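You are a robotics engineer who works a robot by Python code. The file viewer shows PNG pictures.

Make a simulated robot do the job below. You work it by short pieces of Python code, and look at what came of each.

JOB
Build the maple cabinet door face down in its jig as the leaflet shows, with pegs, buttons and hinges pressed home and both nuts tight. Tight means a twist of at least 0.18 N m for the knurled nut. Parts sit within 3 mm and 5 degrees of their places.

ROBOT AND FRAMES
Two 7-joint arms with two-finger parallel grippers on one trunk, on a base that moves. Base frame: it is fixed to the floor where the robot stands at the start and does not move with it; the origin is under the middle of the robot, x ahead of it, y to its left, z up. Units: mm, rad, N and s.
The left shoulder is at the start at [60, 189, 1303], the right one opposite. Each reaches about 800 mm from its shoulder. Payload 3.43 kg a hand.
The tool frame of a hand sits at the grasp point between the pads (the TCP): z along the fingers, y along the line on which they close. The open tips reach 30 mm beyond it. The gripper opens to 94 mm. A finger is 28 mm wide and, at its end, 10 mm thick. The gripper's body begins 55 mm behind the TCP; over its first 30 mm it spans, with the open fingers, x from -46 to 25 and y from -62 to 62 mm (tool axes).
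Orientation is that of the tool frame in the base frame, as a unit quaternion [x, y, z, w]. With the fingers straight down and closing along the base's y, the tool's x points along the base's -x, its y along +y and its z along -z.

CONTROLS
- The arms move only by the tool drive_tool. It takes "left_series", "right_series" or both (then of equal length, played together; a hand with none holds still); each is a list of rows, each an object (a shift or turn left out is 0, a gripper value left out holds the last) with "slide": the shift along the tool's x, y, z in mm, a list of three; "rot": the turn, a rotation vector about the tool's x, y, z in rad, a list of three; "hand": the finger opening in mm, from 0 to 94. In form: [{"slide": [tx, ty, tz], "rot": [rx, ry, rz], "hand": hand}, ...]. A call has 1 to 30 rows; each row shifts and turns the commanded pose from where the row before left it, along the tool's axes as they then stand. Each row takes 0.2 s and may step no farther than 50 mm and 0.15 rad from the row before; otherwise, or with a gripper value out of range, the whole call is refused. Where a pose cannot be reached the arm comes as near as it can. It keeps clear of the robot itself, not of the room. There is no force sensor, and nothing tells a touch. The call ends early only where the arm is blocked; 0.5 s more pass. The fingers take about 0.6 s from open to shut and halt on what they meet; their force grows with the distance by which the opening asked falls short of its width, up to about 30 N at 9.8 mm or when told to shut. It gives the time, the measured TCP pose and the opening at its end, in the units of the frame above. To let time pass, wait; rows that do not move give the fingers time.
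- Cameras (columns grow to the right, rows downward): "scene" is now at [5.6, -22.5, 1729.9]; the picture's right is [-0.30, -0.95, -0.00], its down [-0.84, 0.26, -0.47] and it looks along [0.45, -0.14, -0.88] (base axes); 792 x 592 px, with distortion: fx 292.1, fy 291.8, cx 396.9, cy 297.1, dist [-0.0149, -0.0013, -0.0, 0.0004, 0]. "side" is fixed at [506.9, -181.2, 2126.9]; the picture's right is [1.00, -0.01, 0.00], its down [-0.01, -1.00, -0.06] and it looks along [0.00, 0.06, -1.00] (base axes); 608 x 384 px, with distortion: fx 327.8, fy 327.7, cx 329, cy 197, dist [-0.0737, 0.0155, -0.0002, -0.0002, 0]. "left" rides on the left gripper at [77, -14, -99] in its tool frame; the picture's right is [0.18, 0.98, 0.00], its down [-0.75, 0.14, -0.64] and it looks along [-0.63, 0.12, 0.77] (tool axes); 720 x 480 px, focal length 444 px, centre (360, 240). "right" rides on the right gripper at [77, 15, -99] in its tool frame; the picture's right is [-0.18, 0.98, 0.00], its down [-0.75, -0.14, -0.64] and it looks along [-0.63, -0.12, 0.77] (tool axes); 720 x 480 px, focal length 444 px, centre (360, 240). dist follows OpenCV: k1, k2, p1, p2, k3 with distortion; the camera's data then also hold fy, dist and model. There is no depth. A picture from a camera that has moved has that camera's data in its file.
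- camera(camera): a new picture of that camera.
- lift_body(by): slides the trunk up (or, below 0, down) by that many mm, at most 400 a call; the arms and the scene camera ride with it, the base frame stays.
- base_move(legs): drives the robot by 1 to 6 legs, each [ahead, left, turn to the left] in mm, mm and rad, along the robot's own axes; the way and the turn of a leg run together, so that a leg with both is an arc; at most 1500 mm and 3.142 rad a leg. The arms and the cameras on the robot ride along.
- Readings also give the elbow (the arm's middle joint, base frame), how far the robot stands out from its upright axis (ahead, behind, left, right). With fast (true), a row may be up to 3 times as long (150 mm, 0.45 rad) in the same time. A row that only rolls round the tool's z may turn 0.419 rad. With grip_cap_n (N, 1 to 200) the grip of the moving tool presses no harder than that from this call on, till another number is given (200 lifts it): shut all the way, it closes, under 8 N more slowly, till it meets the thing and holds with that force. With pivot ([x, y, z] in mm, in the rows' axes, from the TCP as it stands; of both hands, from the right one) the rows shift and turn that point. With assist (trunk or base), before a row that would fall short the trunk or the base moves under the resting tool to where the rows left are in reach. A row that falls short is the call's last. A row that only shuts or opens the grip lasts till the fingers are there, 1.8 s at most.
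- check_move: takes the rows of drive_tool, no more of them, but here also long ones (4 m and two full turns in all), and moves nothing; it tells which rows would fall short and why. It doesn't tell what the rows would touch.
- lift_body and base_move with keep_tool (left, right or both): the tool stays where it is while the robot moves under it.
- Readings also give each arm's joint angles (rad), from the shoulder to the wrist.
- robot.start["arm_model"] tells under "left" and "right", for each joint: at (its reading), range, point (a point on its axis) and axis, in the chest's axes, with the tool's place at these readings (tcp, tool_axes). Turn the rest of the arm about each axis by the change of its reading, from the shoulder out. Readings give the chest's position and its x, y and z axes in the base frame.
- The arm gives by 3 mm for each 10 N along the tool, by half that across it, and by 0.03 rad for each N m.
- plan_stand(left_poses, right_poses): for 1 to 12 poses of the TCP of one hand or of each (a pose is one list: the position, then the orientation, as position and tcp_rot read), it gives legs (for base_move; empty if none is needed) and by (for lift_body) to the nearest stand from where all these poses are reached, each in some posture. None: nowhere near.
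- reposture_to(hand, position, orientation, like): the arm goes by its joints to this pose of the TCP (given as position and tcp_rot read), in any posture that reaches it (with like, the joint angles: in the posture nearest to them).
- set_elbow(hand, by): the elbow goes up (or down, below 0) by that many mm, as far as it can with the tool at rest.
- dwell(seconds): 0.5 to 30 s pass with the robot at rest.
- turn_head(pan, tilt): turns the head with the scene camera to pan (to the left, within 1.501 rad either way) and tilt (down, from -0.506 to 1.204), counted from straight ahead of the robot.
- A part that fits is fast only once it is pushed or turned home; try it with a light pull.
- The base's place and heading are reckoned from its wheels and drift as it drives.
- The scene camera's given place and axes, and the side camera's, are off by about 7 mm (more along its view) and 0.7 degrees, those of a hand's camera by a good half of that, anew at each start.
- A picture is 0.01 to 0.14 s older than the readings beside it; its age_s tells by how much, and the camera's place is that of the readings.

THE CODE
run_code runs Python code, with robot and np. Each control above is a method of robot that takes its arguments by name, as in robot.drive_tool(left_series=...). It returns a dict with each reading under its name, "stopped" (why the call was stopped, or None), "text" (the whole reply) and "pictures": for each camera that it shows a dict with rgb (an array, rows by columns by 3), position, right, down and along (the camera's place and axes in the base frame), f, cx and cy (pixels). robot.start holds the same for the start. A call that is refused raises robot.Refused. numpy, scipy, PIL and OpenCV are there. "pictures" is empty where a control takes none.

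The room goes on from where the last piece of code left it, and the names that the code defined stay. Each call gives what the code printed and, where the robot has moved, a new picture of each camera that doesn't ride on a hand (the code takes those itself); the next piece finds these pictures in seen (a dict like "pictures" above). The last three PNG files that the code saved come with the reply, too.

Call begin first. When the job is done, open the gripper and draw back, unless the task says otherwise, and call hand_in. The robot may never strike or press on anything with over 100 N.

Request:
begin()

```text
The code runs in /workdir/runs/start0.
time_s: 0.0
left_position: [282.7, -40.0, 1208.2]
left_tcp_rot: [0.0, 1.0, 0.0, 0.0]
left_finger_gap: 93.9
left_joint angles: [-0.796, 0.248, 0.045, 2.147, 0.0, 0.7, 0.796]
left_elbow: [146.5, 104.0, 1600.0]
right_position: [65.7, -451.8, 1186.5]
right_tcp_rot: [0.0, 1.0, 0.001, 0.0]
right_finger_gap: 94.3
right_joint angles: [1.55, -0.007, 0.349, 2.22, 0.0, 0.579, -1.55]
right_elbow: [61.3, -272.8, 1600.8]
trunk travel left (down, up): [-875.0, 115.0]
robot x, y, heading: [1.1, 1.7, 0.002]
stands out: [338.0, 230.0, 280.0, 514.0]
chest position: [0.2, -0.2, 1302.6]
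chest axes: [[1.0, 0.0, -0.0001], [0.0, 1.0, 0.0012], [0.0001, -0.0012, 1.0]]
head pan, tilt: [-0.302, 1.077]
at 0 s; pictures: scene, side
```

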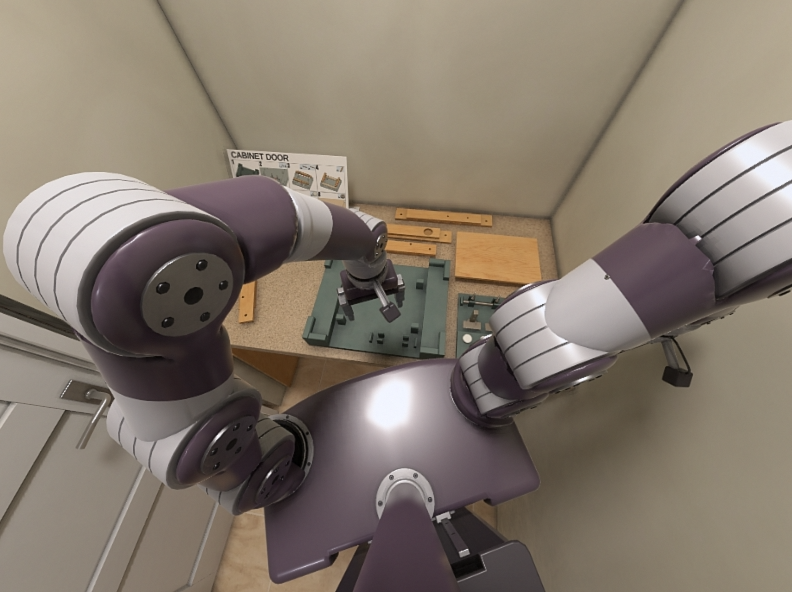

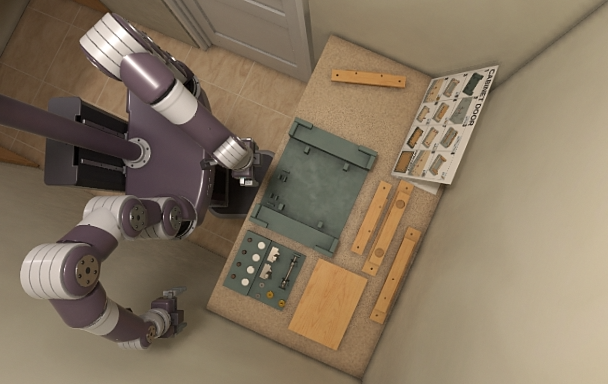

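```python
import json, cv2
from PIL import Image
st=robot.start
print(st.keys())
print(st['arm_model'])
for k,v in st['pictures'].items():
    print(k,{a:b for a,b in v.items() if a!='rgb'})
def save(name,rgb,s=1):
    im=Image.fromarray(rgb)
    if s!=1: im=im.resize((int(im.width*s),int(im.height*s)),Image.LANCZOS)
    im.save(name)
r=robot.camera(camera='left'); print(r['text']); print({a:b for a,b in r['pictures']['left'].items() if a!='rgb'})
save('l.png',r['pictures']['left']['rgb'])
r=robot.camera(camera='right')
save('r.png',r['pictures']['right']['rgb'])
save('s.png',st['pictures']['side']['rgb'][20:384,190:520],3)
```

```text
dict_keys(['stopped', 'text', 'time_s', 'left_position', 'left_tcp_rot', 'left_finger_gap', 'left_joint angles', 'left_elbow', 'right_position', 'right_tcp_rot', 'right_finger_gap', 'right_joint angles', 'right_elbow', 'trunk travel left (down, up)', 'robot x, y, heading', 'stands out', 'chest position', 'chest axes', 'head pan, tilt', 'pictures', 'arm_model'])
{'left': {'at': [-0.79639, 0.24819, 0.04625, 2.14745, 0.00035, 0.69953, 0.79604], 'range': [[-2.25147, 2.25147], [-0.31416, 2.70526], [-0.45379, 1.65806], [0.03491, 2.56563], [-2.86234, 2.86234], [-2.00713, 0.95993], [-3.00197, 3.00197]], 'point': [[59.9, 190.3, -99.8], [59.9, 190.4, 0.2], [87.1, 162.7, 154.1], [142.5, 106.3, 296.0], [200.1, 47.4, 252.2], [282.9, -37.4, 111.7], [282.9, -37.6, 41.7]], 'axis': [[-0.0001, 0.0012, 1.0], [0.7148, 0.6993, -0.0008], [0.7148, 0.6993, -0.0008], [0.7148, 0.6993, -0.0008], [-0.4505, 0.4613, 0.7644], [0.7146, 0.6995, -0.001], [-0.0002, 0.0016, 1.0]], 'slides': [False, False, False, False, False, False, False], 'tcp': [283.0, -37.8, -93.3], 'tool_axes': [[-1.0, 0.0001, -0.0002], [0.0001, 1.0, -0.0016], [0.0002, -0.0016, -1.0]]}, 'right': {'at':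 [1.55003, -0.00768, 0.34976, 2.22076, 0.0, 0.57858, -1.55003], 'range': [[-2.25147, 2.25147], [-0.31416, 2.70526], [-0.45379, 1.65806], [0.03491, 2.56563], [-2.86234, 2.86234], [-2.00713, 0.95993], [-3.00197, 3.00197]], 'point': [[59.9, -187.3, -99.4], [59.9, -187.2, 0.6], [59.8, -185.8, 159.4], [61.6, -271.6, 297.4], [63.2, -348.0, 244.0], [65.3, -448.7, 90.2], [65.3, -448.8, 20.2]], 'axis': [[0.0001, -0.0012, -1.0], [0.9998, 0.0208, 0.0001], [0.9998, 0.0208, 0.0001], [0.9998, 0.0208, 0.0001], [0.0115, -0.5479, -0.8365], [0.9998, 0.0208, 0.0001], [0.0001, -0.0014, -1.0]], 'slides': [False, False, False, False, False, False, False], 'tcp': [65.3, -449.0, -114.8], 'tool_axes': [[-1.0, -0.0001, -0.0001], [-0.0001, 1.0, -0.0014], [0.0001, -0.0014, -1.0]]}}
scene {'position': array([   5.6,  -22.5, 1729.9]), 'right': array([-0.297 , -0.9549, -0.0011]), 'down': array([-0.8408,  0.2621, -0.4738]), 'along': array([ 0.4527, -0.1397, -0.8807]), 'f': 292.1, 'cx': 396.9, 'cy': 297.1, 'fy': 291.8, 'dist': array([-0.0149, -0.0013, -0.    ,  0.0004,  0.    ]), 'model': 'radial', 'age_s': 0.094}
right {'position': array([ -11.9, -437.8, 1285.6]), 'right': array([1.828e-01, 9.831e-01, 9.000e-04]), 'down': array([ 0.7542, -0.1408,  0.6414]), 'along': array([ 0.6307, -0.1167, -0.7672]), 'f': 443.8, 'cx': 360.0, 'cy': 240.0, 'age_s': 0.112}
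left {'position': array([ 205.7,  -55.7, 1306.7]), 'right': array([-0.1845,  0.9828,  0.001 ]), 'down': array([0.7541, 0.1409, 0.6415]), 'along': array([ 0.6303,  0.1192, -0.7671]), 'f': 443.8, 'cx': 360.0, 'cy': 240.0, 'age_s': 0.103}
side {'position': array([ 506.9, -181.2, 2126.9]), 'right': array([ 1.   , -0.008,  0.   ]), 'down': array([-0.008 , -0.9984, -0.0567]), 'along': array([ 5.000e-04,  5.670e-02, -9.984e-01]), 'f': 327.8, 'cx': 329.0, 'cy': 197.0, 'fy': 327.7, 'dist': array([-0.0737,  0.0155, -0.0002, -0.0002,  0.    ]), 'model': 'radial', 'age_s': 0.113}
taken
{'position': array([ 205.7,  -55.7, 1306.7]), 'right': array([-0.1845,  0.9828,  0.001 ]), 'down': array([0.7541, 0.1409, 0.6415]), 'along': array([ 0.6303,  0.1192, -0.7671]), 'f': 443.8, 'cx': 360.0, 'cy': 240.0, 'age_s': 0.103}
at 0 s; pictures: l.png, r.png, s.png
```

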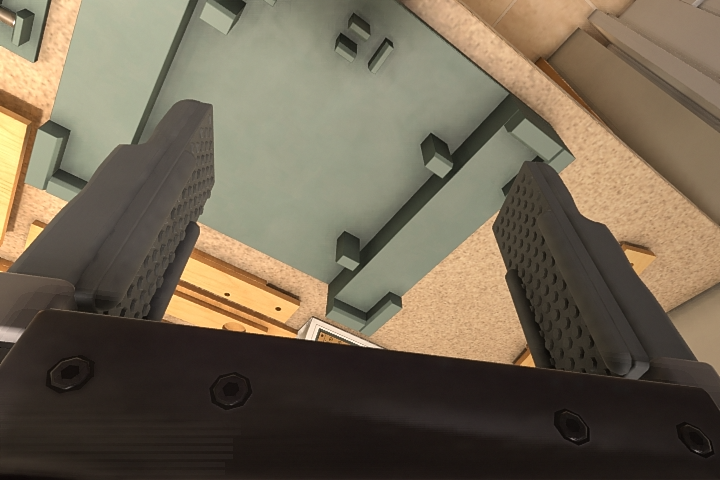

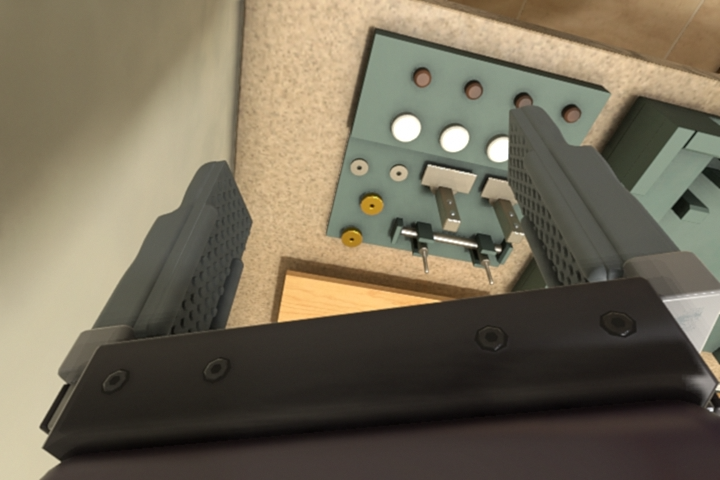

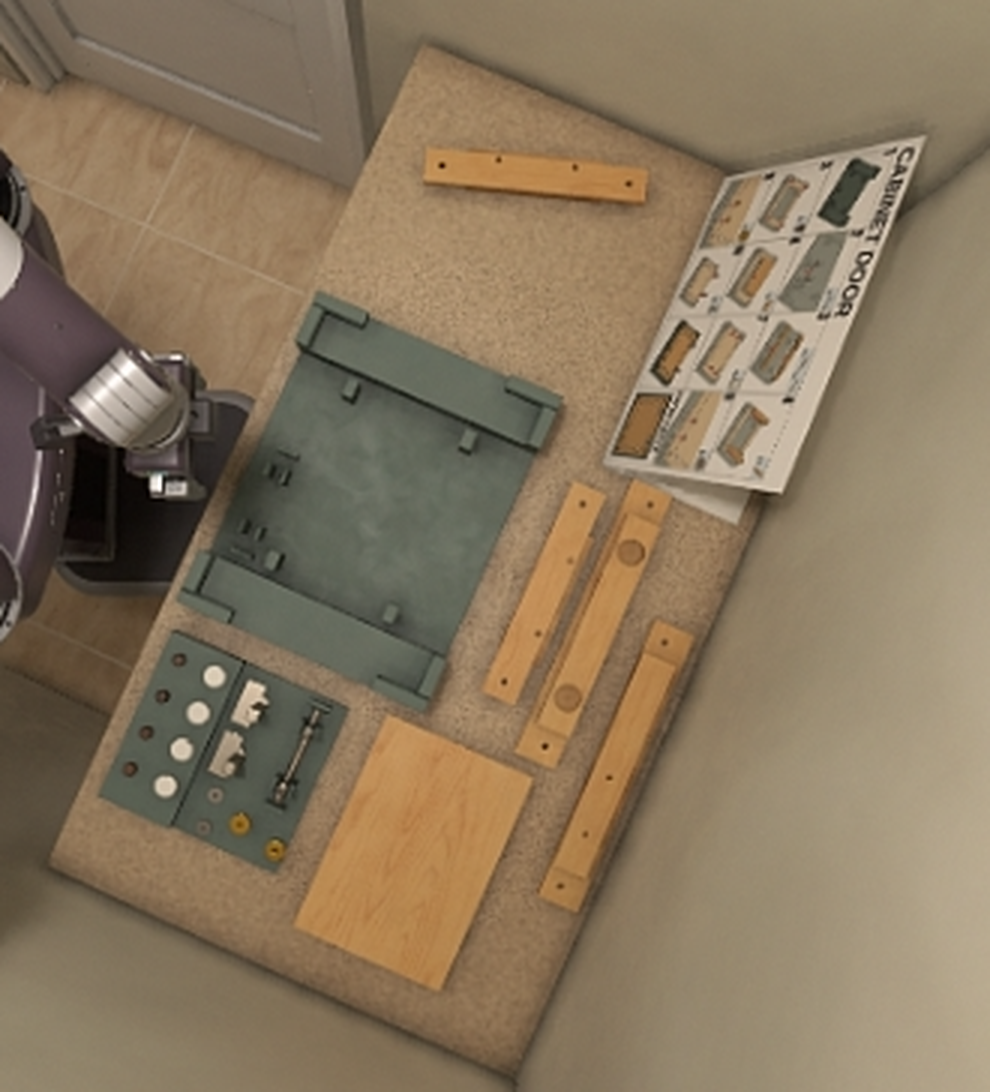

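```python
lib = r'''
import numpy as np, cv2, json
from PIL import Image, ImageDraw
from scipy.spatial.transform import Rotation as Rot
np.set_printoptions(precision=2,suppress=True,linewidth=160)
def save(name,rgb,s=1):
    im=Image.fromarray(np.ascontiguousarray(rgb))
    if s!=1: im=im.resize((int(im.width*s),int(im.height*s)),Image.BICUBIC)
    im.save(name)
def Kof(p):
    return np.array([[p['f'],0,p['cx']],[0,p.get('fy',p['f']),p['cy']],[0,0,1.]])
def Rcam(p):
    M=np.array([p['right'],p['down'],p['along']],float).T
    u,s,vt=np.linalg.svd(M); return u@vt
def ray(p,u,v):
    d=p.get('dist')
    if d is None: n=np.array([(u-p['cx'])/p['f'],(v-p['cy'])/p.get('fy',p['f'])])
    else: n=cv2.undistortPoints(np.array([[[u,v]]],float),Kof(p),np.array(d,float))[0,0]
    r=Rcam(p)@np.array([n[0],n[1],1.]); return np.array(p['position'],float),r/np.linalg.norm(r)
def onz(p,u,v,z):
    o,d=ray(p,u,v); return o+d*(z-o[2])/d[2]
def proj(p,P):
    P=np.atleast_2d(np.array(P,float)); c=(P-np.array(p['position']))@Rcam(p)
    d=p.get('dist')
    uv,_=cv2.projectPoints(c.reshape(-1,1,3),np.zeros(3),np.zeros(3),Kof(p),np.zeros(5) if d is None else np.array(d,float))
    return uv.reshape(-1,2)
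def tri(obs):
    A=np.zeros((3,3));b=np.zeros(3);rs=[]
    for p,u,v in obs:
        o,d=ray(p,u,v);M=np.eye(3)-np.outer(d,d);A+=M;b+=M@o;rs.append((o,M))
    X=np.linalg.solve(A,b); return X,[round(float(np.linalg.norm(M@(X-o))),2) for o,M in rs]
def crop(name,p,box,s=3,step=None):
    rgb=p['rgb'] if isinstance(p,dict) else p
    x0,y0,x1,y1=[int(a) for a in box]
    im=Image.fromarray(rgb).crop((x0,y0,x1,y1)).resize((int((x1-x0)*s),int((y1-y0)*s)),Image.BICUBIC)
    d=ImageDraw.Draw(im); step=step or (20 if s>=3 else 50)
    for x in range((x0//step+1)*step,x1,step):
        X=(x-x0+.5)*s; d.line([(X,0),(X,8)],fill=(255,0,0)); d.text((X+2,8),str(x),fill=(255,0,0))
    for y in range((y0//step+1)*step,y1,step):
        Y=(y-y0+.5)*s; d.line([(0,Y),(8,Y)],fill=(255,0,0)); d.text((10,Y-4),str(y),fill=(255,0,0))
    if name: im.save(name)
    return im
'''
open('lib.py','w').write(lib); exec(lib)
S0=st['pictures']['scene']; D0=st['pictures']['side']
crop('a.png',S0,(210,130,570,380),3)
crop('b.png',D0,(190,20,520,384),3)
```

```text
at 0 s; pictures: a.png, b.png
```

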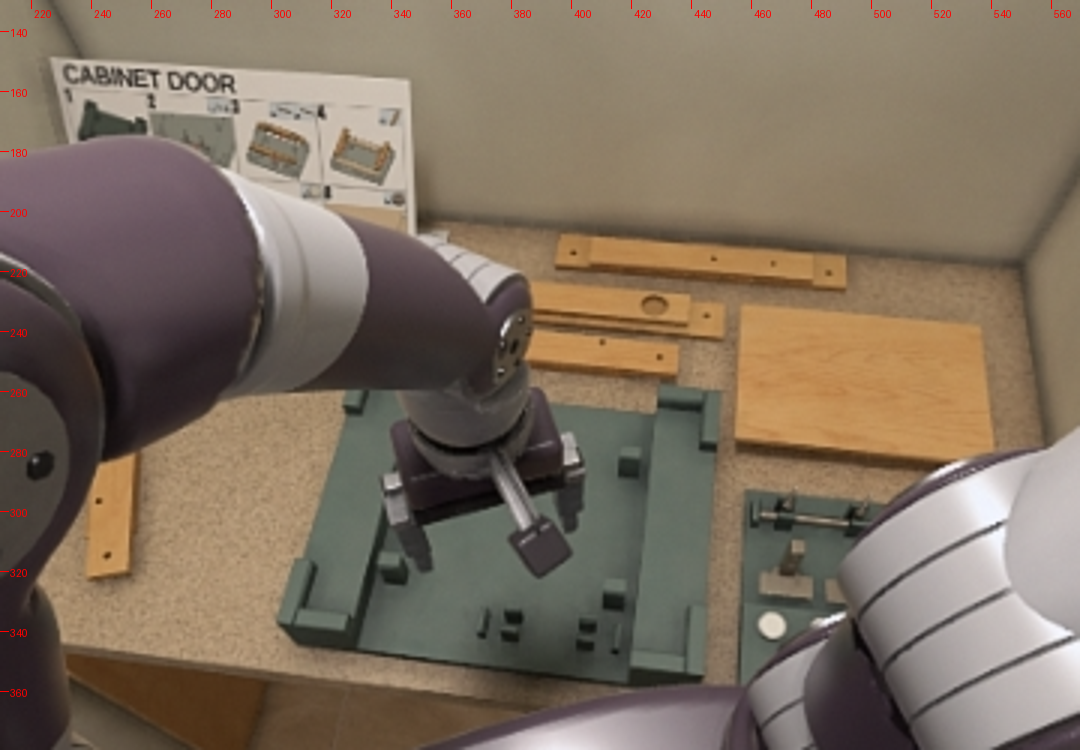

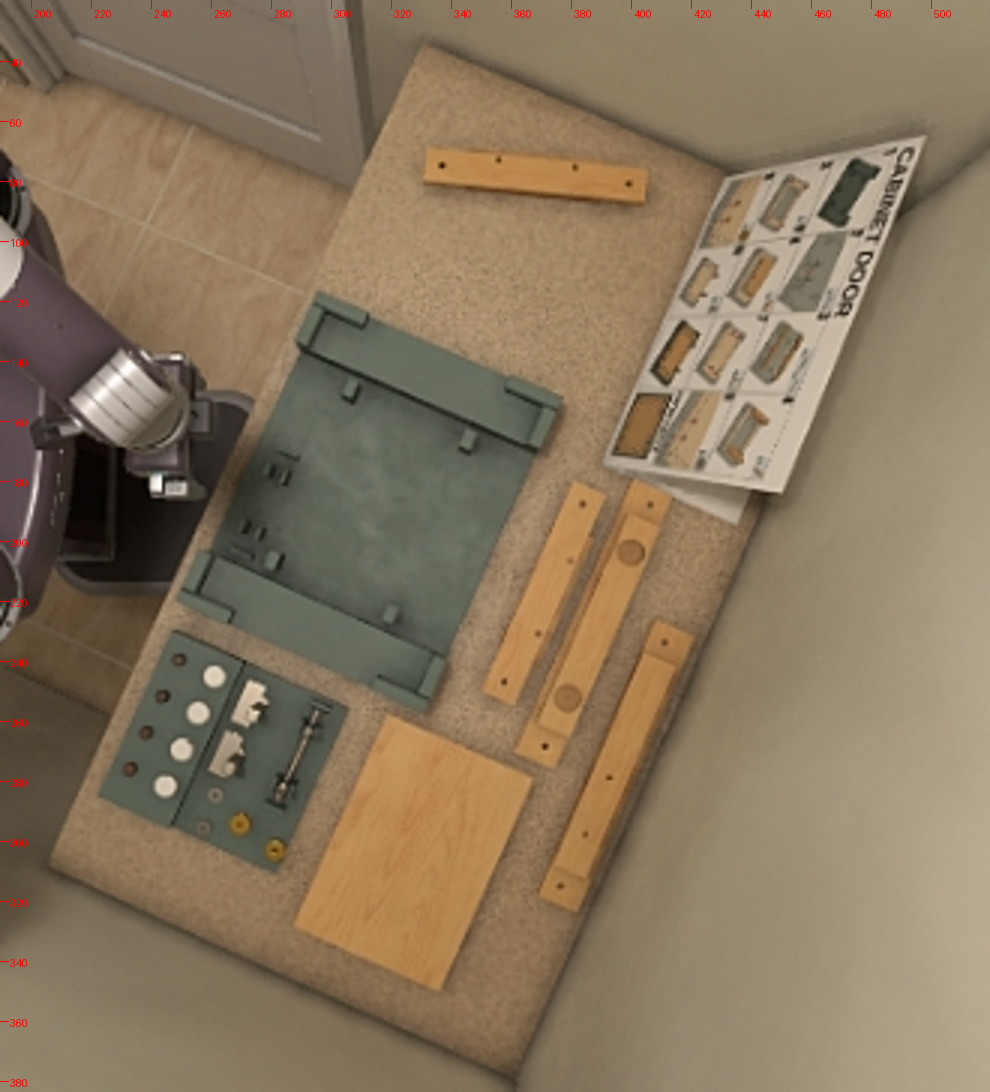

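```python
def sc(x,y): return (S0,210+x/3-.5,130+y/3-.5)
def sd(x,y): return (D0,190+x/3-.5,20+y/3-.5)
pts={'leafTL':(sc(50,58),sd(926,135)),'leafTR':(sc(410,80),sd(782,492)),
'panel1':(sc(741,306),sd(533,776)),'panel2':(sc(981,325),sd(440,990)),'panel3':(sc(736,438),sd(388,716)),
'tablecorner':(sc(1022,266),sd(517,1076)),'stileHole':(sc(574,252),sd(664,642)),'stileHole2':(sc(829,273),sd(560,886)),
'railL hole':(sc(107,555),sd(442,165)),'rail hole':(sc(659,357),sd(504,681)),'btn':(sc(772,626),sd(214,677))}
for k,v in pts.items(): print(k,*tri(v))
for n,xy in dict(tc1=(50,860),tc2=(425,45),lfBL=(728,178),lfBR=(604,462),jig1=(318,292),jig2=(563,400),jig3=(428,708),jig4=(180,598)).items():
    print(n,onz(*sd(*xy),860))
```

```text
leafTL [1063.85  286.42 1103.91] [21.9, 21.9]
leafTR [ 883.76 -101.37 1109.74] [17.91, 17.91]
panel1 [ 640.43 -432.1   892.42] [17.2, 17.2]
panel2 [ 520.45 -693.14  901.14] [16.66, 16.66]
panel3 [ 461.22 -352.99  894.87] [14.54, 14.54]
tablecorner [ 616.8  -823.78  863.45] [20.14, 20.14]
stileHole [ 815.7  -270.46  862.82] [18.53, 18.53]
stileHole2 [ 676.14 -576.29  867.66] [16.54, 16.54]
railL hole [541.33 355.47 866.68] [20.57, 20.57]
rail hole [ 607.73 -314.63  876.24] [16.54, 16.54]
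btn [ 243.34 -302.33  894.06] [13.64, 13.64]
tc1 [  29.07 -528.58  860.  ]
tc2 [521.65 551.05 860.  ]
lfBL [926.1  363.29 860.  ]
lfBR [749.32 -19.4  860.  ]
jig1 [377.89 208.69 860.  ]
jig2 [697.35  62.35 860.  ]
jig3 [ 517.87 -334.51  860.  ]
jig4 [ 198.86 -191.55  860.  ]
at 0 s; pictures: none, as the robot has not moved
```

```python
lib2 = r'''
RD=np.diag([-1.,1.,-1.])
def Rz(d): return Rot.from_euler('z',d,degrees=True).as_matrix()
def Ry(d): return Rot.from_euler('y',d,degrees=True).as_matrix()
def Rx(d): return Rot.from_euler('x',d,degrees=True).as_matrix()
STATE={}
def upd(r):
    for k,v in r.items():
        if k not in('pictures','text'): STATE[k]=v
    return r
def pose(h):
    return np.array(STATE[h+'_position'],float),Rot.from_quat(STATE[h+'_tcp_rot']).as_matrix()
def mkrows(p0,R0,p1,R1,step=45.,rstep=0.14,nmin=1):
    rv=Rot.from_matrix(R0.T@R1).as_rotvec()
    n=max(nmin,int(np.ceil(np.linalg.norm(p1-p0)/step-1e-9)),int(np.ceil(np.linalg.norm(rv)/rstep-1e-9)))
    rows=[];R=R0.copy();dR=Rot.from_rotvec(rv/n).as_matrix()
    for i in range(n):
        rows.append({'slide':[float(a) for a in R.T@((p1-p0)/n)],'rot':[float(a) for a in rv/n]}); R=R@dR
    return rows
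def show(h):
    p,R=pose(h)
    print(h,'p',p,'z',R[:,2].round(3).tolist(),'y',R[:,1].round(3).tolist(),'gap',STATE[h+'_finger_gap'],'q',STATE[h+'_joint angles'],'elb',STATE[h+'_elbow'],'chest z',STATE['chest position'][2])
'''
open('lib2.py','w').write(lib2); exec(lib2)
upd(st)
TH=-24.7
def T2B(u,v,z): return Rz(TH)@np.array([u,v,z],float)
R1=Rz(TH-10)@Ry(-33)@RD
campos=T2B(470,490,1170)
p1=campos-R1@np.array([77,-14,-99])
print(p1,R1[:,2])
p0,R0=pose('left')
rows=mkrows(p0,R0,p1,R1)
c=robot.check_move(left_series=rows); print(c['text'])
```

```text
[ 737.15  192.82 1128.91] [ 0.45 -0.31 -0.84]
every row is in reach
at 0 s; pictures: scene, side
```

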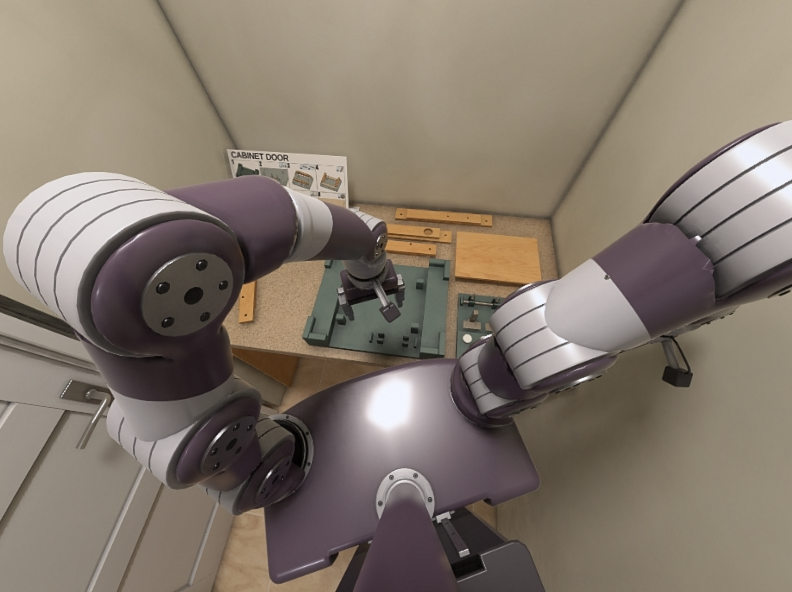

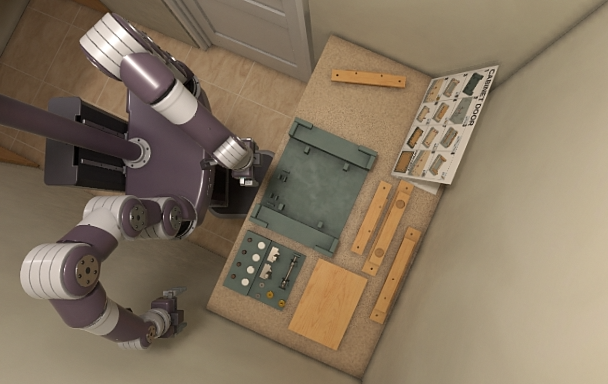

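```python
r=upd(robot.drive_tool(left_series=rows)); print(r['text']); show('left')
PICS={}
def snap(h,key=None):
    r=robot.camera(camera=h); p=dict(r['pictures'][h]); p['cam']=h
    if h in('left','right'): p['tp'],p['tR']=pose(h)
    if key: PICS[key]=p
    return p
p=snap('left','leaf0')
save('a.png',p['rgb'][::-1,::-1],2)
```

```text
time_s: 3.7
left_position: [737.8, 194.1, 1129.9]
left_tcp_rot: [0.287, 0.915, -0.085, 0.269]
left_finger_gap: 93.9
left_joint angles: [0.119, 1.44, -0.173, 0.56, 0.469, 0.918, -0.939]
left_elbow: [376.5, 227.3, 1339.4]
right_position: [66.6, -450.9, 1186.7]
right_tcp_rot: [0.0, 1.0, 0.001, -0.001]
right_finger_gap: 94.3
right_joint angles: [1.552, -0.007, 0.349, 2.22, 0.0, 0.581, -1.552]
right_elbow: [61.3, -272.8, 1600.8]
left joints allow a turn about the tool's z of: [2.094, -3.84]
trunk travel left (down, up): [-875.0, 115.0]
robot x, y, heading: [1.1, 1.7, 0.002]
stands out: [794.0, 230.0, 313.0, 513.0]
chest position: [1.3, 0.9, 1302.5]
chest axes: [[1.0, 0.0, -0.0013], [0.0, 1.0, 0.0005], [0.0013, -0.0005, 1.0]]
head pan, tilt: [-0.302, 1.077]
left p [ 737.8  194.1 1129.9] z [0.444, -0.31, -0.841] y [0.571, 0.821, -0.001] gap 93.9 q [0.119, 1.44, -0.173, 0.56, 0.469, 0.918, -0.939] elb [376.5, 227.3, 1339.4] chest z 1302.5
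at 4 s; pictures: scene, side, a.png
```

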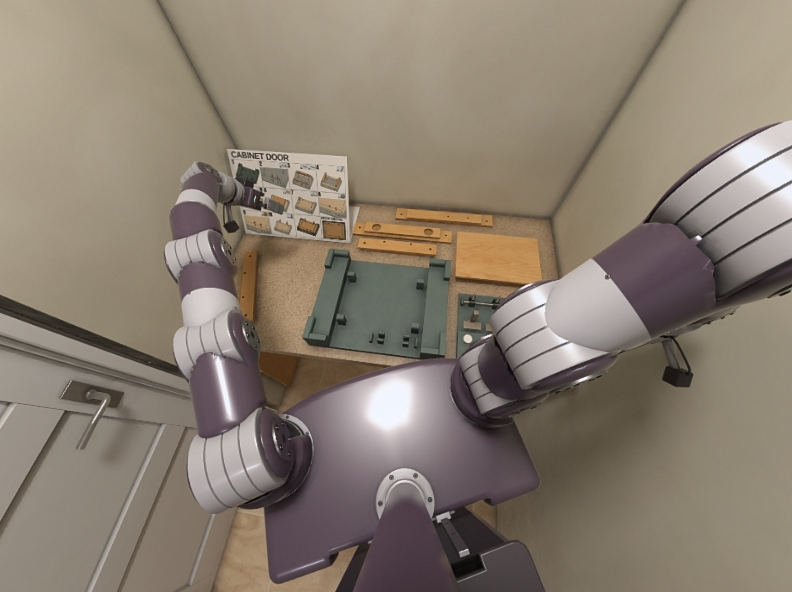

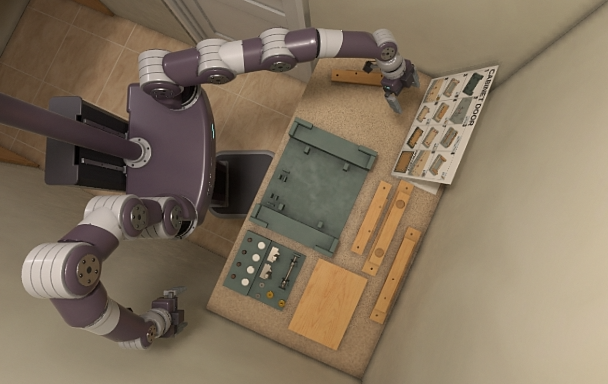

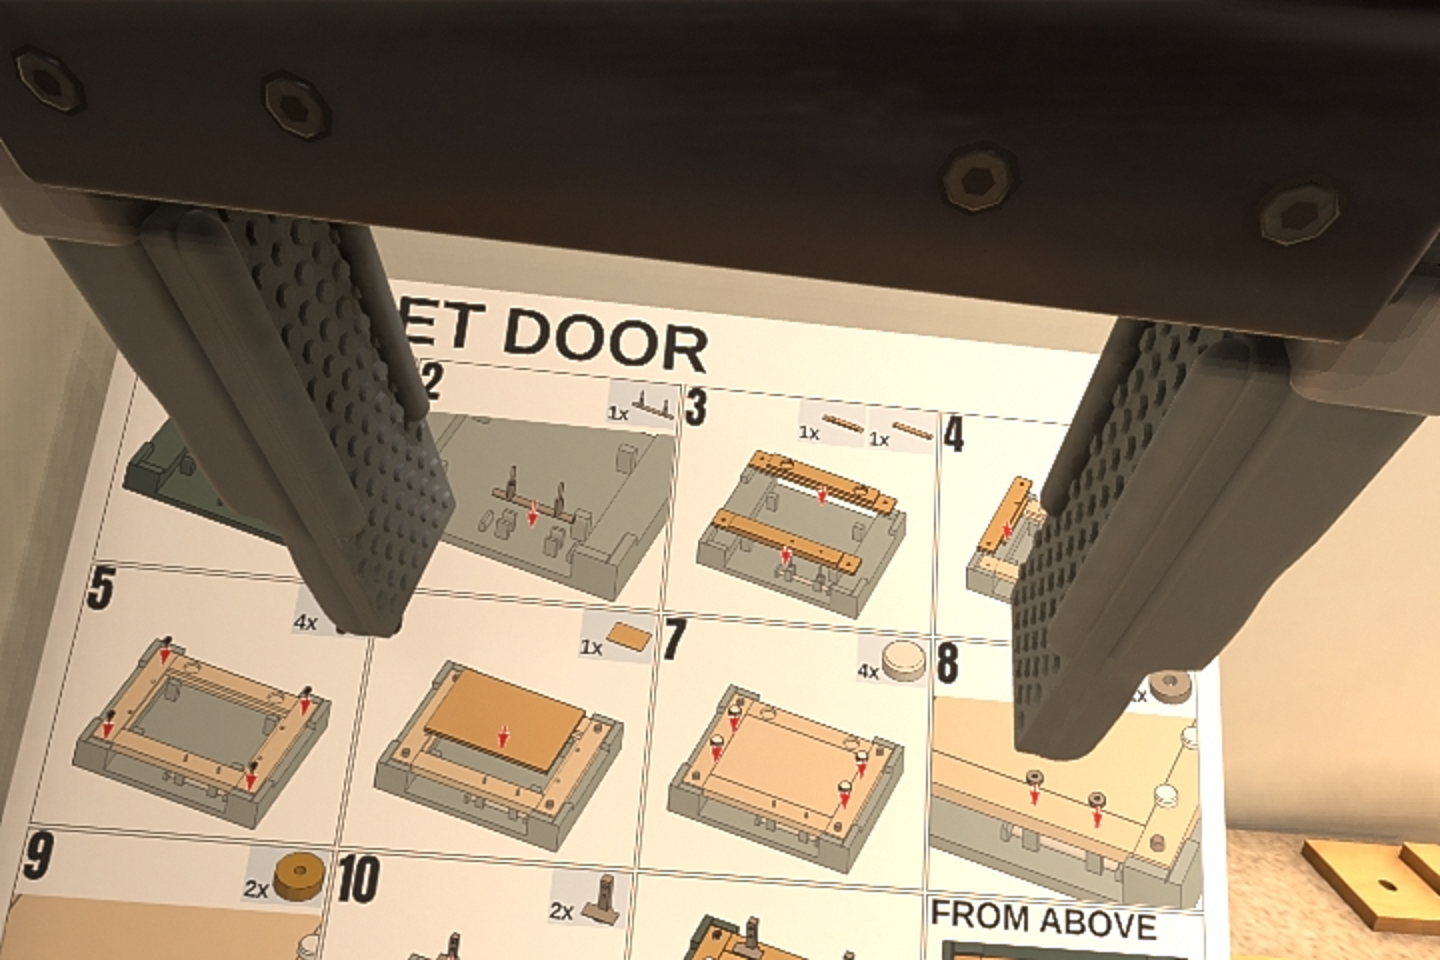

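```python
def go(h,p1,R1=None,hand=None,step=45.,rstep=0.14,check=True,**kw):
    p0,R0=pose(h)
    if R1 is None: R1=R0
    rows=mkrows(p0,R0,np.array(p1,float),R1,step,rstep)
    if hand is not None: rows[0]['hand']=float(hand)
    if check:
        c=robot.check_move(**{h+'_series':rows[:30]})
        if 'every row is in reach' not in c['text']:
            print('CHECK',c['text']); raise RuntimeError('unreachable')
    for i in range(0,len(rows),30):
        r=upd(robot.drive_tool(**{h+'_series':rows[i:i+30]},**kw))
        if r['stopped']: print('STOPPED',r['stopped']); raise RuntimeError('stopped')
    return r
def leafview(v,frac,dist=215,key=None,pitch=33):
    tgt=np.array([691+157*frac,v,860+245*frac]); a=np.radians(pitch+23)
    cam=tgt-dist*np.array([np.sin(a),0,-np.cos(a)])
    R1=Rz(TH-10)@Ry(-pitch)@RD
    p1=T2B(*cam)-R1@np.array([77,-14,-99])
    go('left',p1,R1); show('left')
    return snap('left',key)
p=leafview(560,0.72,key='leafA'); save('a.png',p['rgb'][::-1,::-1][140:],2)
p=leafview(420,0.72,key='leafB'); save('b.png',p['rgb'][::-1,::-1][140:],2)
p=leafview(420,0.42,key='leafC'); save('c.png',p['rgb'][::-1,::-1][140:],2)
```

```text
CHECK left hand would fall short: row 1, 2, 3, 4 (row 1: joint 6 at its end (1 is at the shoulder); short by 40.0 mm and 0.0 rad; no clear posture reaches the last pose from here; it does with the base 300.0 mm ahead and 0.0 to the left; with assist the robot looks for a place from which the rows are in reach)
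Traceback (most recent call last):
  File "code6", line 22, in <module>
    p=leafview(560,0.72,key='leafA'); save('a.png',p['rgb'][::-1,::-1][140:],2)
  File "code6", line 20, in leafview
    go('left',p1,R1); show('left')
    ~~^^^^^^^^^^^^^^
  File "code6", line 10, in go
    print('CHECK',c['text']); raise RuntimeError('unreachable')
                              ^^^^^^^^^^^^^^^^^^^^^^^^^^^^^^^^^
RuntimeError: unreachable
at 4 s; pictures: scene, side
```

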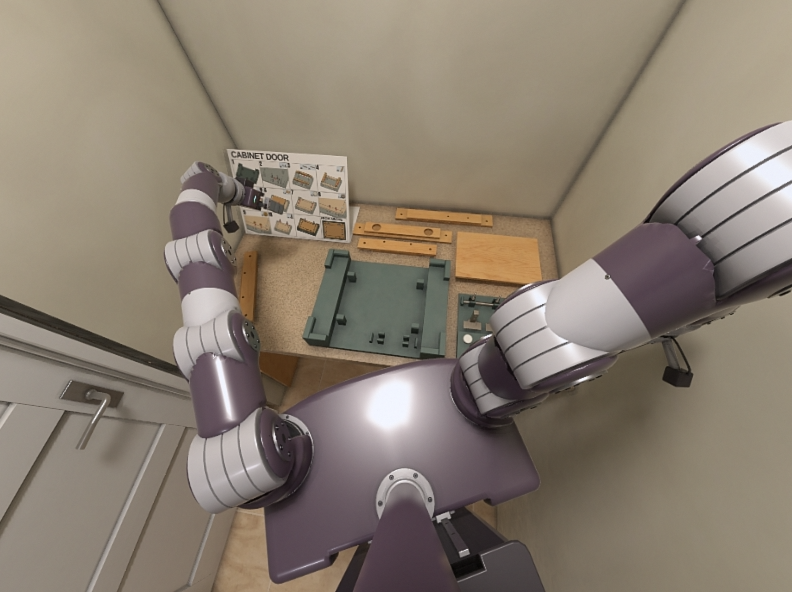

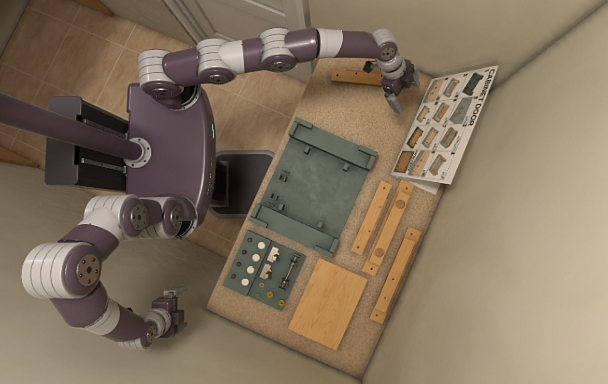

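```python
def tryview(*a,**k):
    try: return leafview(*a,**k)
    except RuntimeError as e: print(e); return None
p=tryview(420,0.15,dist=215,key='leafD',pitch=25)
if p: save('a.png',p['rgb'][::-1,::-1][140:],2)
p=tryview(560,0.15,dist=215,key='leafE',pitch=25)
if p: save('b.png',p['rgb'][::-1,::-1][140:],2)
```

```text
CHECK left hand would fall short: row 1, 2, 3, 4, 5 (row 1: joint 6 at its end (1 is at the shoulder); short by 20.0 mm and 0.017 rad; no clear posture reaches the last pose from here; it does with the base 100.0 mm ahead and 0.0 to the left and the trunk moved by -150.0; with assist the robot looks for a place from which the rows are in reach)
unreachable
CHECK left hand would fall short: row 1, 2, 3, 4 (row 1: joint 6 at its end (1 is at the shoulder); short by 40.0 mm and 0.035 rad; no clear posture reaches the last pose from here; it does with the base 200.0 mm ahead and 0.0 to the left; with assist the robot looks for a place from which the rows are in reach)
unreachable
at 4 s; pictures: scene, side
```

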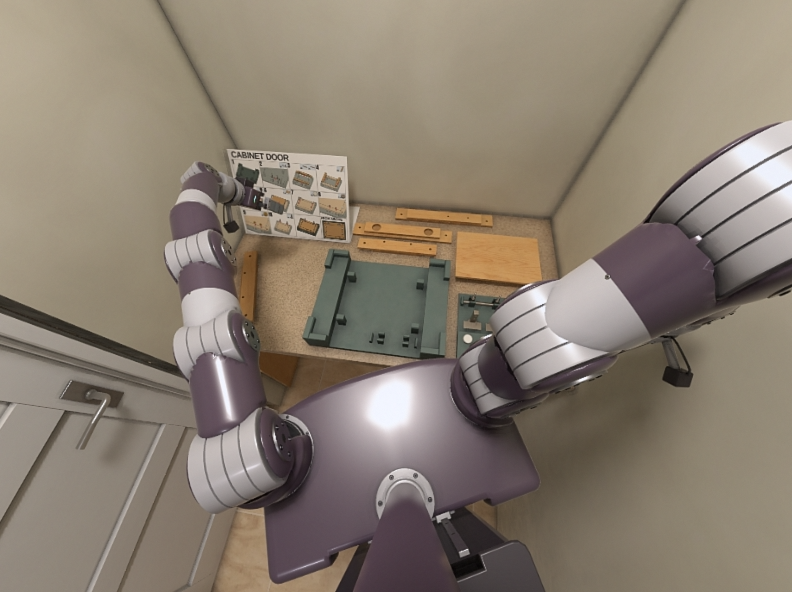

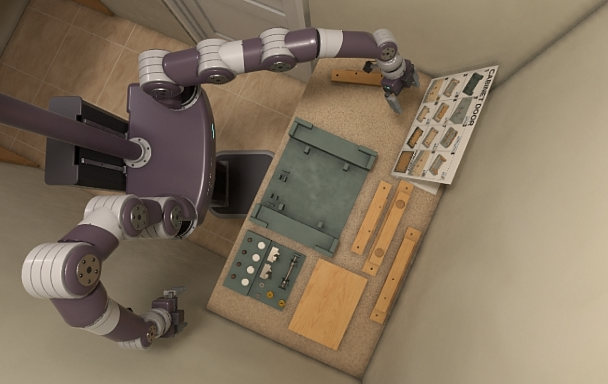

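```python
lib3 = r'''
from scipy.optimize import least_squares
AM=robot.start['arm_model']
def fk(h,q,allp=False):
    m=AM[h];R=np.eye(3);t=np.zeros(3);pts=[];axs=[]
    for i in range(7):
        a=np.array(m['axis'][i]);a=a/np.linalg.norm(a);p=np.array(m['point'][i])
        pts.append(R@p+t);axs.append(R@a)
        Ri=Rot.from_rotvec(a*(q[i]-m['at'][i])).as_matrix()
        t=R@(p-Ri@p)+t;R=R@Ri
    P=R@np.array(m['tcp'])+t;RR=R@np.array(m['tool_axes']).T
    return (P,RR,np.array(pts),np.array(axs)) if allp else (P,RR)
def ik(h,P,R,q0=None):
    m=AM[h];lo=np.array(m['range'])[:,0]+.02;hi=np.array(m['range'])[:,1]-.02
    if q0 is None:
        sh=np.array(m['point'][1]);az=np.arctan2(P[1]-sh[1],P[0]-sh[0]);sg=1 if h=='left' else -1
        yaw=np.arctan2(-R[1,0],-R[0,0]); d=(yaw-az+np.pi)%(2*np.pi)-np.pi
        q0=np.array([sg*az,0.8,0.2,1.5,0,0.5,sg*d])
    q0=np.clip(q0,lo+1e-3,hi-1e-3)
    def f(q):
        p,r=fk(h,q);return np.r_[p-P,200*Rot.from_matrix(R.T@r).as_rotvec(),0.2*(q-q0)]
    s=least_squares(f,q0,bounds=(lo,hi),max_nfev=60);e=f(s.x)
    return s.x,np.linalg.norm(e[:6])
'''
open('lib3.py','w').write(lib3); exec(lib3)
print(fk('left',STATE['left_joint angles']))
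for dz in (-520,-420,-320,-250):
  for pitch in (0,15,30):
    ok=[]
    for x in range(100,860,30):
        q,e=ik('left',np.array([x,189,dz]),Ry(-pitch)@RD)
        if e<1: ok.append(x)
    print(dz,pitch,ok[0],ok[-1])
```

```text
(array([ 737.25,  197.03, -171.45]), array([[-0.69,  0.57,  0.45],
       [ 0.48,  0.82, -0.31],
       [-0.54,  0.  , -0.84]]))
-520 0 100 550
-520 15 100 610
-520 30 100 640
-420 0 100 610
-420 15 100 640
-420 30 100 700
-320 0 100 610
-320 15 100 670
-320 30 100 730
-250 0 130 610
-250 15 160 700
-250 30 100 730
at 4 s; pictures: none, as the robot has not moved
```

```python
def B2T(P): return Rz(-TH)@np.array(P,float)
o,d=ray(S0,100,400);o=B2T(o);d=B2T(d);print('door handle',o+d*(690-o[1])/d[1])
R1=Rz(TH-50)@RD
go('left',T2B(250,450,1130),R1); show('left')
p=snap('left'); save('a.png',p['rgb'][::-1,::-1],1.5)
go('left',T2B(90,470,1130),R1); show('left')
go('left',T2B(90,470,950),Rz(TH-60)@Ry(-15)@RD); show('left')
p=snap('left','under'); save('b.png',p['rgb'][::-1,::-1],1.5)
```

```text
door handle [  28.64  690.   1022.54]
left p [ 415.7  303.1 1128.9] z [0.006, -0.002, -1.0] y [0.964, 0.266, 0.005] gap 93.9 q [0.318, 0.436, 0.269, 1.869, 0.009, 0.562, -1.625] elb [246.6, 249.0, 1543.0] chest z 1302.5
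left p [ 277.1  388.7 1129.9] z [-0.004, -0.002, -1.0] y [0.964, 0.266, -0.004] gap 93.9 q [0.749, 0.236, 0.358, 2.131, 0.0, 0.422, -2.051] elb [172.9, 298.4, 1571.4] chest z 1301.8
left p [278.7 390.2 951.8] z [0.026, -0.254, -0.967] y [0.996, 0.094, 0.002] gap 93.9 q [0.874, 0.749, 0.653, 1.644, 0.592, 0.332, -2.934] elb [231.5, 394.9, 1415.9] chest z 1306.7
at 9 s; pictures: scene, side, a.png, b.png
```

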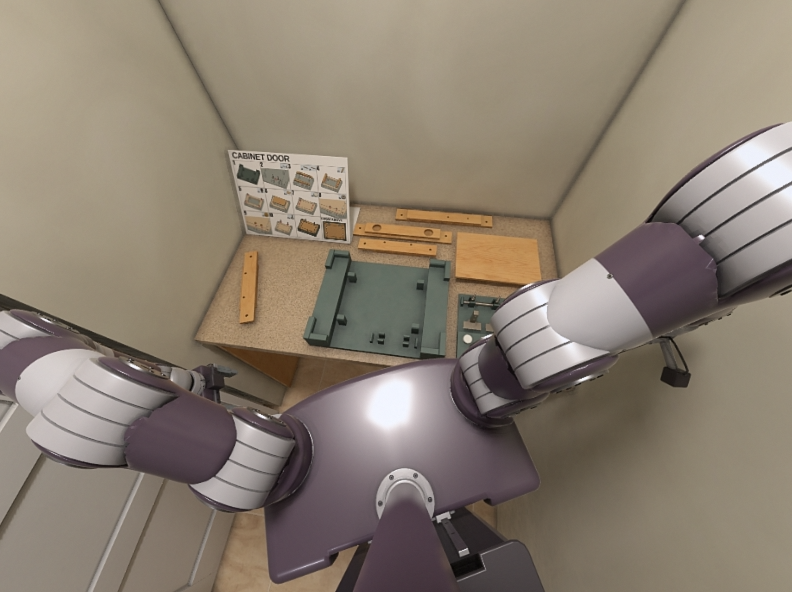

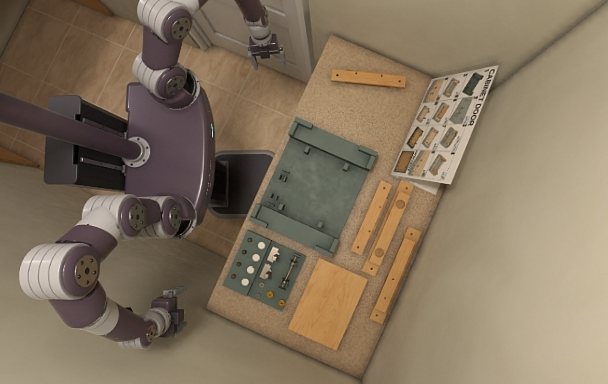

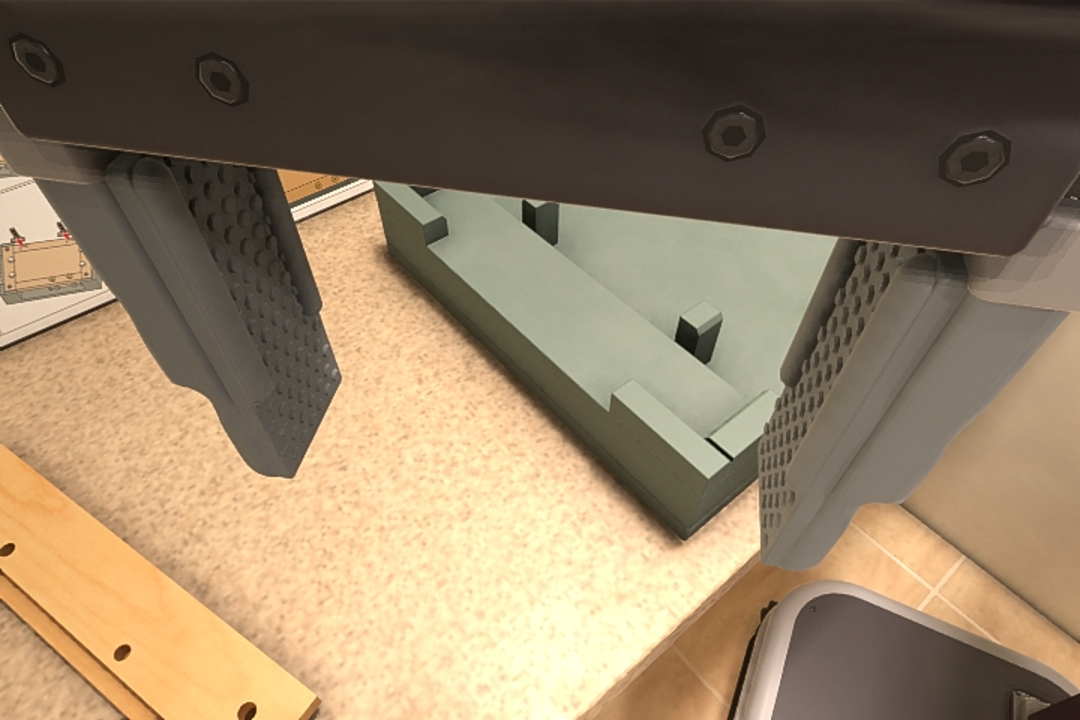

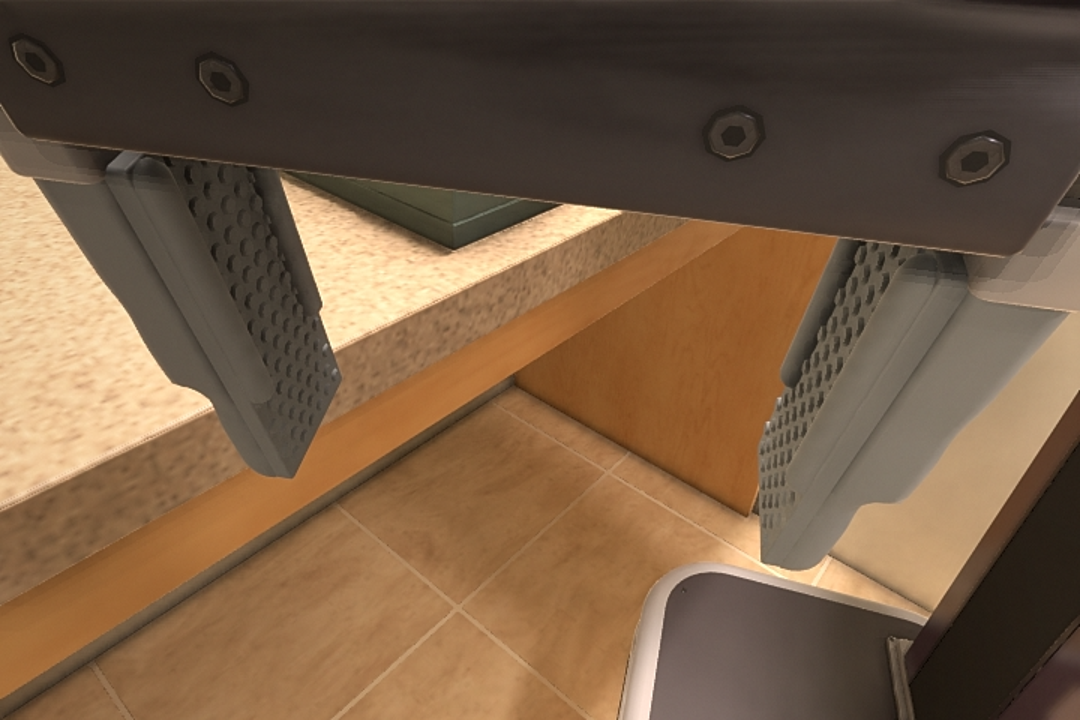

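```python
go('left',T2B(90,470,1130),Rz(TH-50)@RD)
go('left',[450,330,1130],Rz(-115)@Ry(-45)@RD); show('left')
p=snap('left','self1'); save('a.png',p['rgb'][::-1,::-1],1.5)
go('left',[330,400,1130],Rz(-100)@Ry(-45)@RD); show('left')
p=snap('left','self2'); save('b.png',p['rgb'][::-1,::-1],1.5)
```

```text
CHECK left hand would fall short: row 5, 6, 7, 8 (row 5: joint 6 at its end (1 is at the shoulder); short by 19.0 mm and 0.105 rad; another posture of the arm reaches the last pose; with assist the robot looks for a place from which the rows are in reach)
Traceback (most recent call last):
  File "code10", line 3, in <module>
    go('left',[450,330,1130],Rz(-115)@Ry(-45)@RD); show('left')
    ~~^^^^^^^^^^^^^^^^^^^^^^^^^^^^^^^^^^^^^^^^^^^
  File "code6", line 10, in go
    print('CHECK',c['text']); raise RuntimeError('unreachable')
                              ^^^^^^^^^^^^^^^^^^^^^^^^^^^^^^^^^
RuntimeError: unreachable
at 11 s; pictures: scene, side
```

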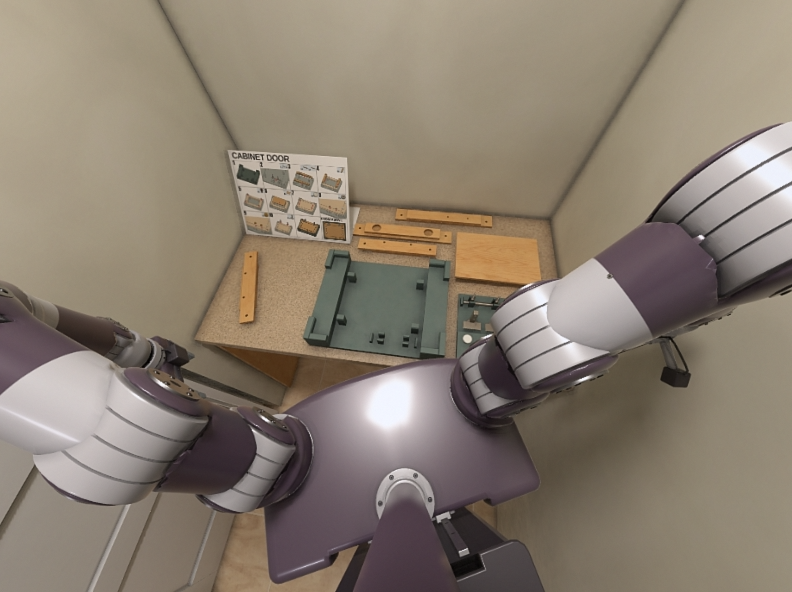

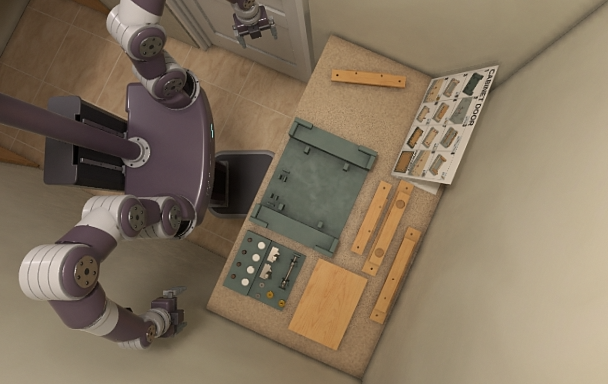

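```python
go('left',[330,330,1150],Rz(-105)@Ry(-12)@RD); show('left')
p=snap('left','self1'); save('a.png',p['rgb'][::-1,::-1],1.5)
```

```text
left p [ 330.   330.9 1151.4] z [-0.056, -0.208, -0.976] y [0.965, -0.261, 0.0] gap 93.9 q [0.581, 0.316, 0.302, 1.99, 0.223, 0.71, -2.599] elb [203.1, 284.6, 1566.1] chest z 1306.7
at 12 s; pictures: scene, side, a.png
```

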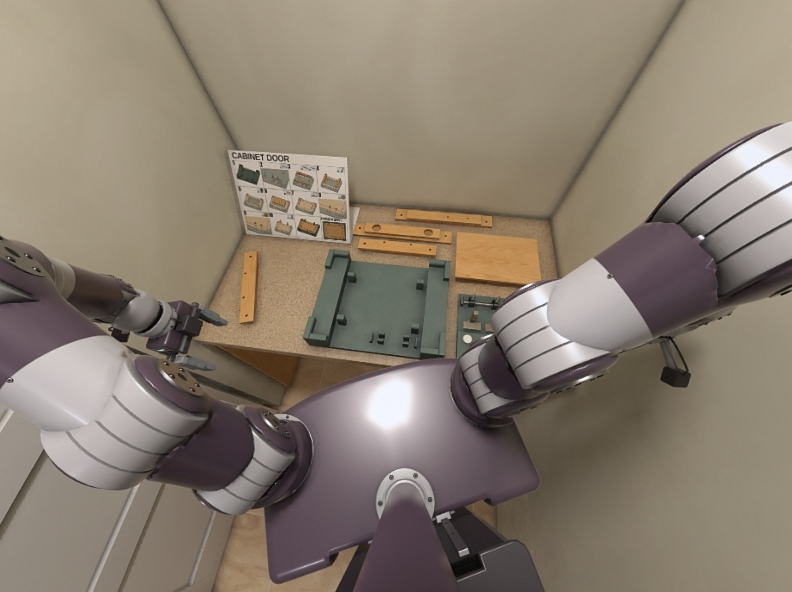

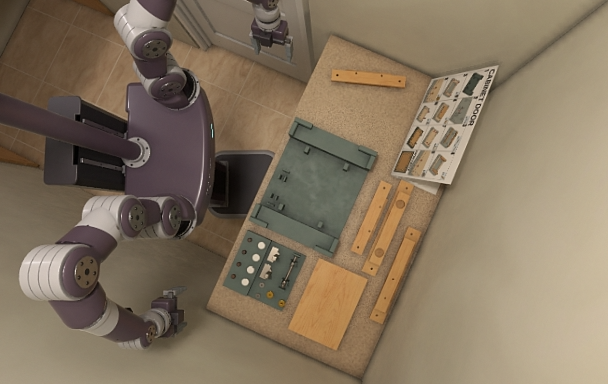

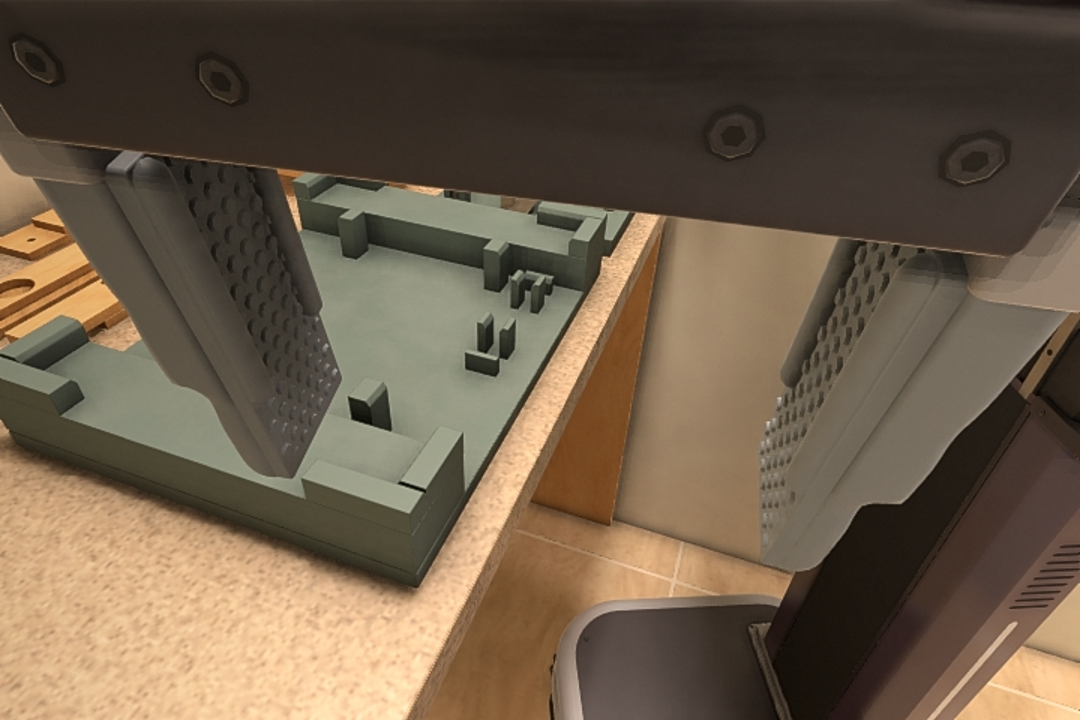

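```python
def fl(p,x,y,s=1.5,y0=0): # from flipped, scaled picture coordinates
    return (p,719-((x+.5)/s-.5),479-((y+.5)/s-.5+y0))
U=PICS['under'];S1=PICS['self1']
print(tri([fl(U,886,638),fl(S1,750,625)]))
print('jig corner',tri([fl(U,455,250),fl(S1,416,587)]))
for n,(x,y) in dict(top=(1028,400),fr=(768,630),fl=(800,715)).items():
    o,d=ray(*fl(S1,x,y))
    print(n,[ (o+d*(yy-o[1])/d[1]).round() for yy in (100,75,-75,-100)])
```

```text
(array([ -90.84, -130.25,  234.83]), [1.66, 1.66])
jig corner (array([380.72, 182.59, 862.19]), [1.84, 1.84])
top [array([-52., 100., 929.]), array([-81.,  75., 906.]), array([-261.,  -75.,  768.]), array([-291., -100.,  745.])]
fr [array([ 65., 100., 635.]), array([ 45.,  75., 590.]), array([-81., -75., 317.]), array([-102., -100.,  272.])]
fl [array([-23., 100., 443.]), array([-51.,  75., 383.]), array([-217.,  -75.,   23.]), array([-245., -100.,  -37.])]
at 12 s; pictures: none, as the robot has not moved
```

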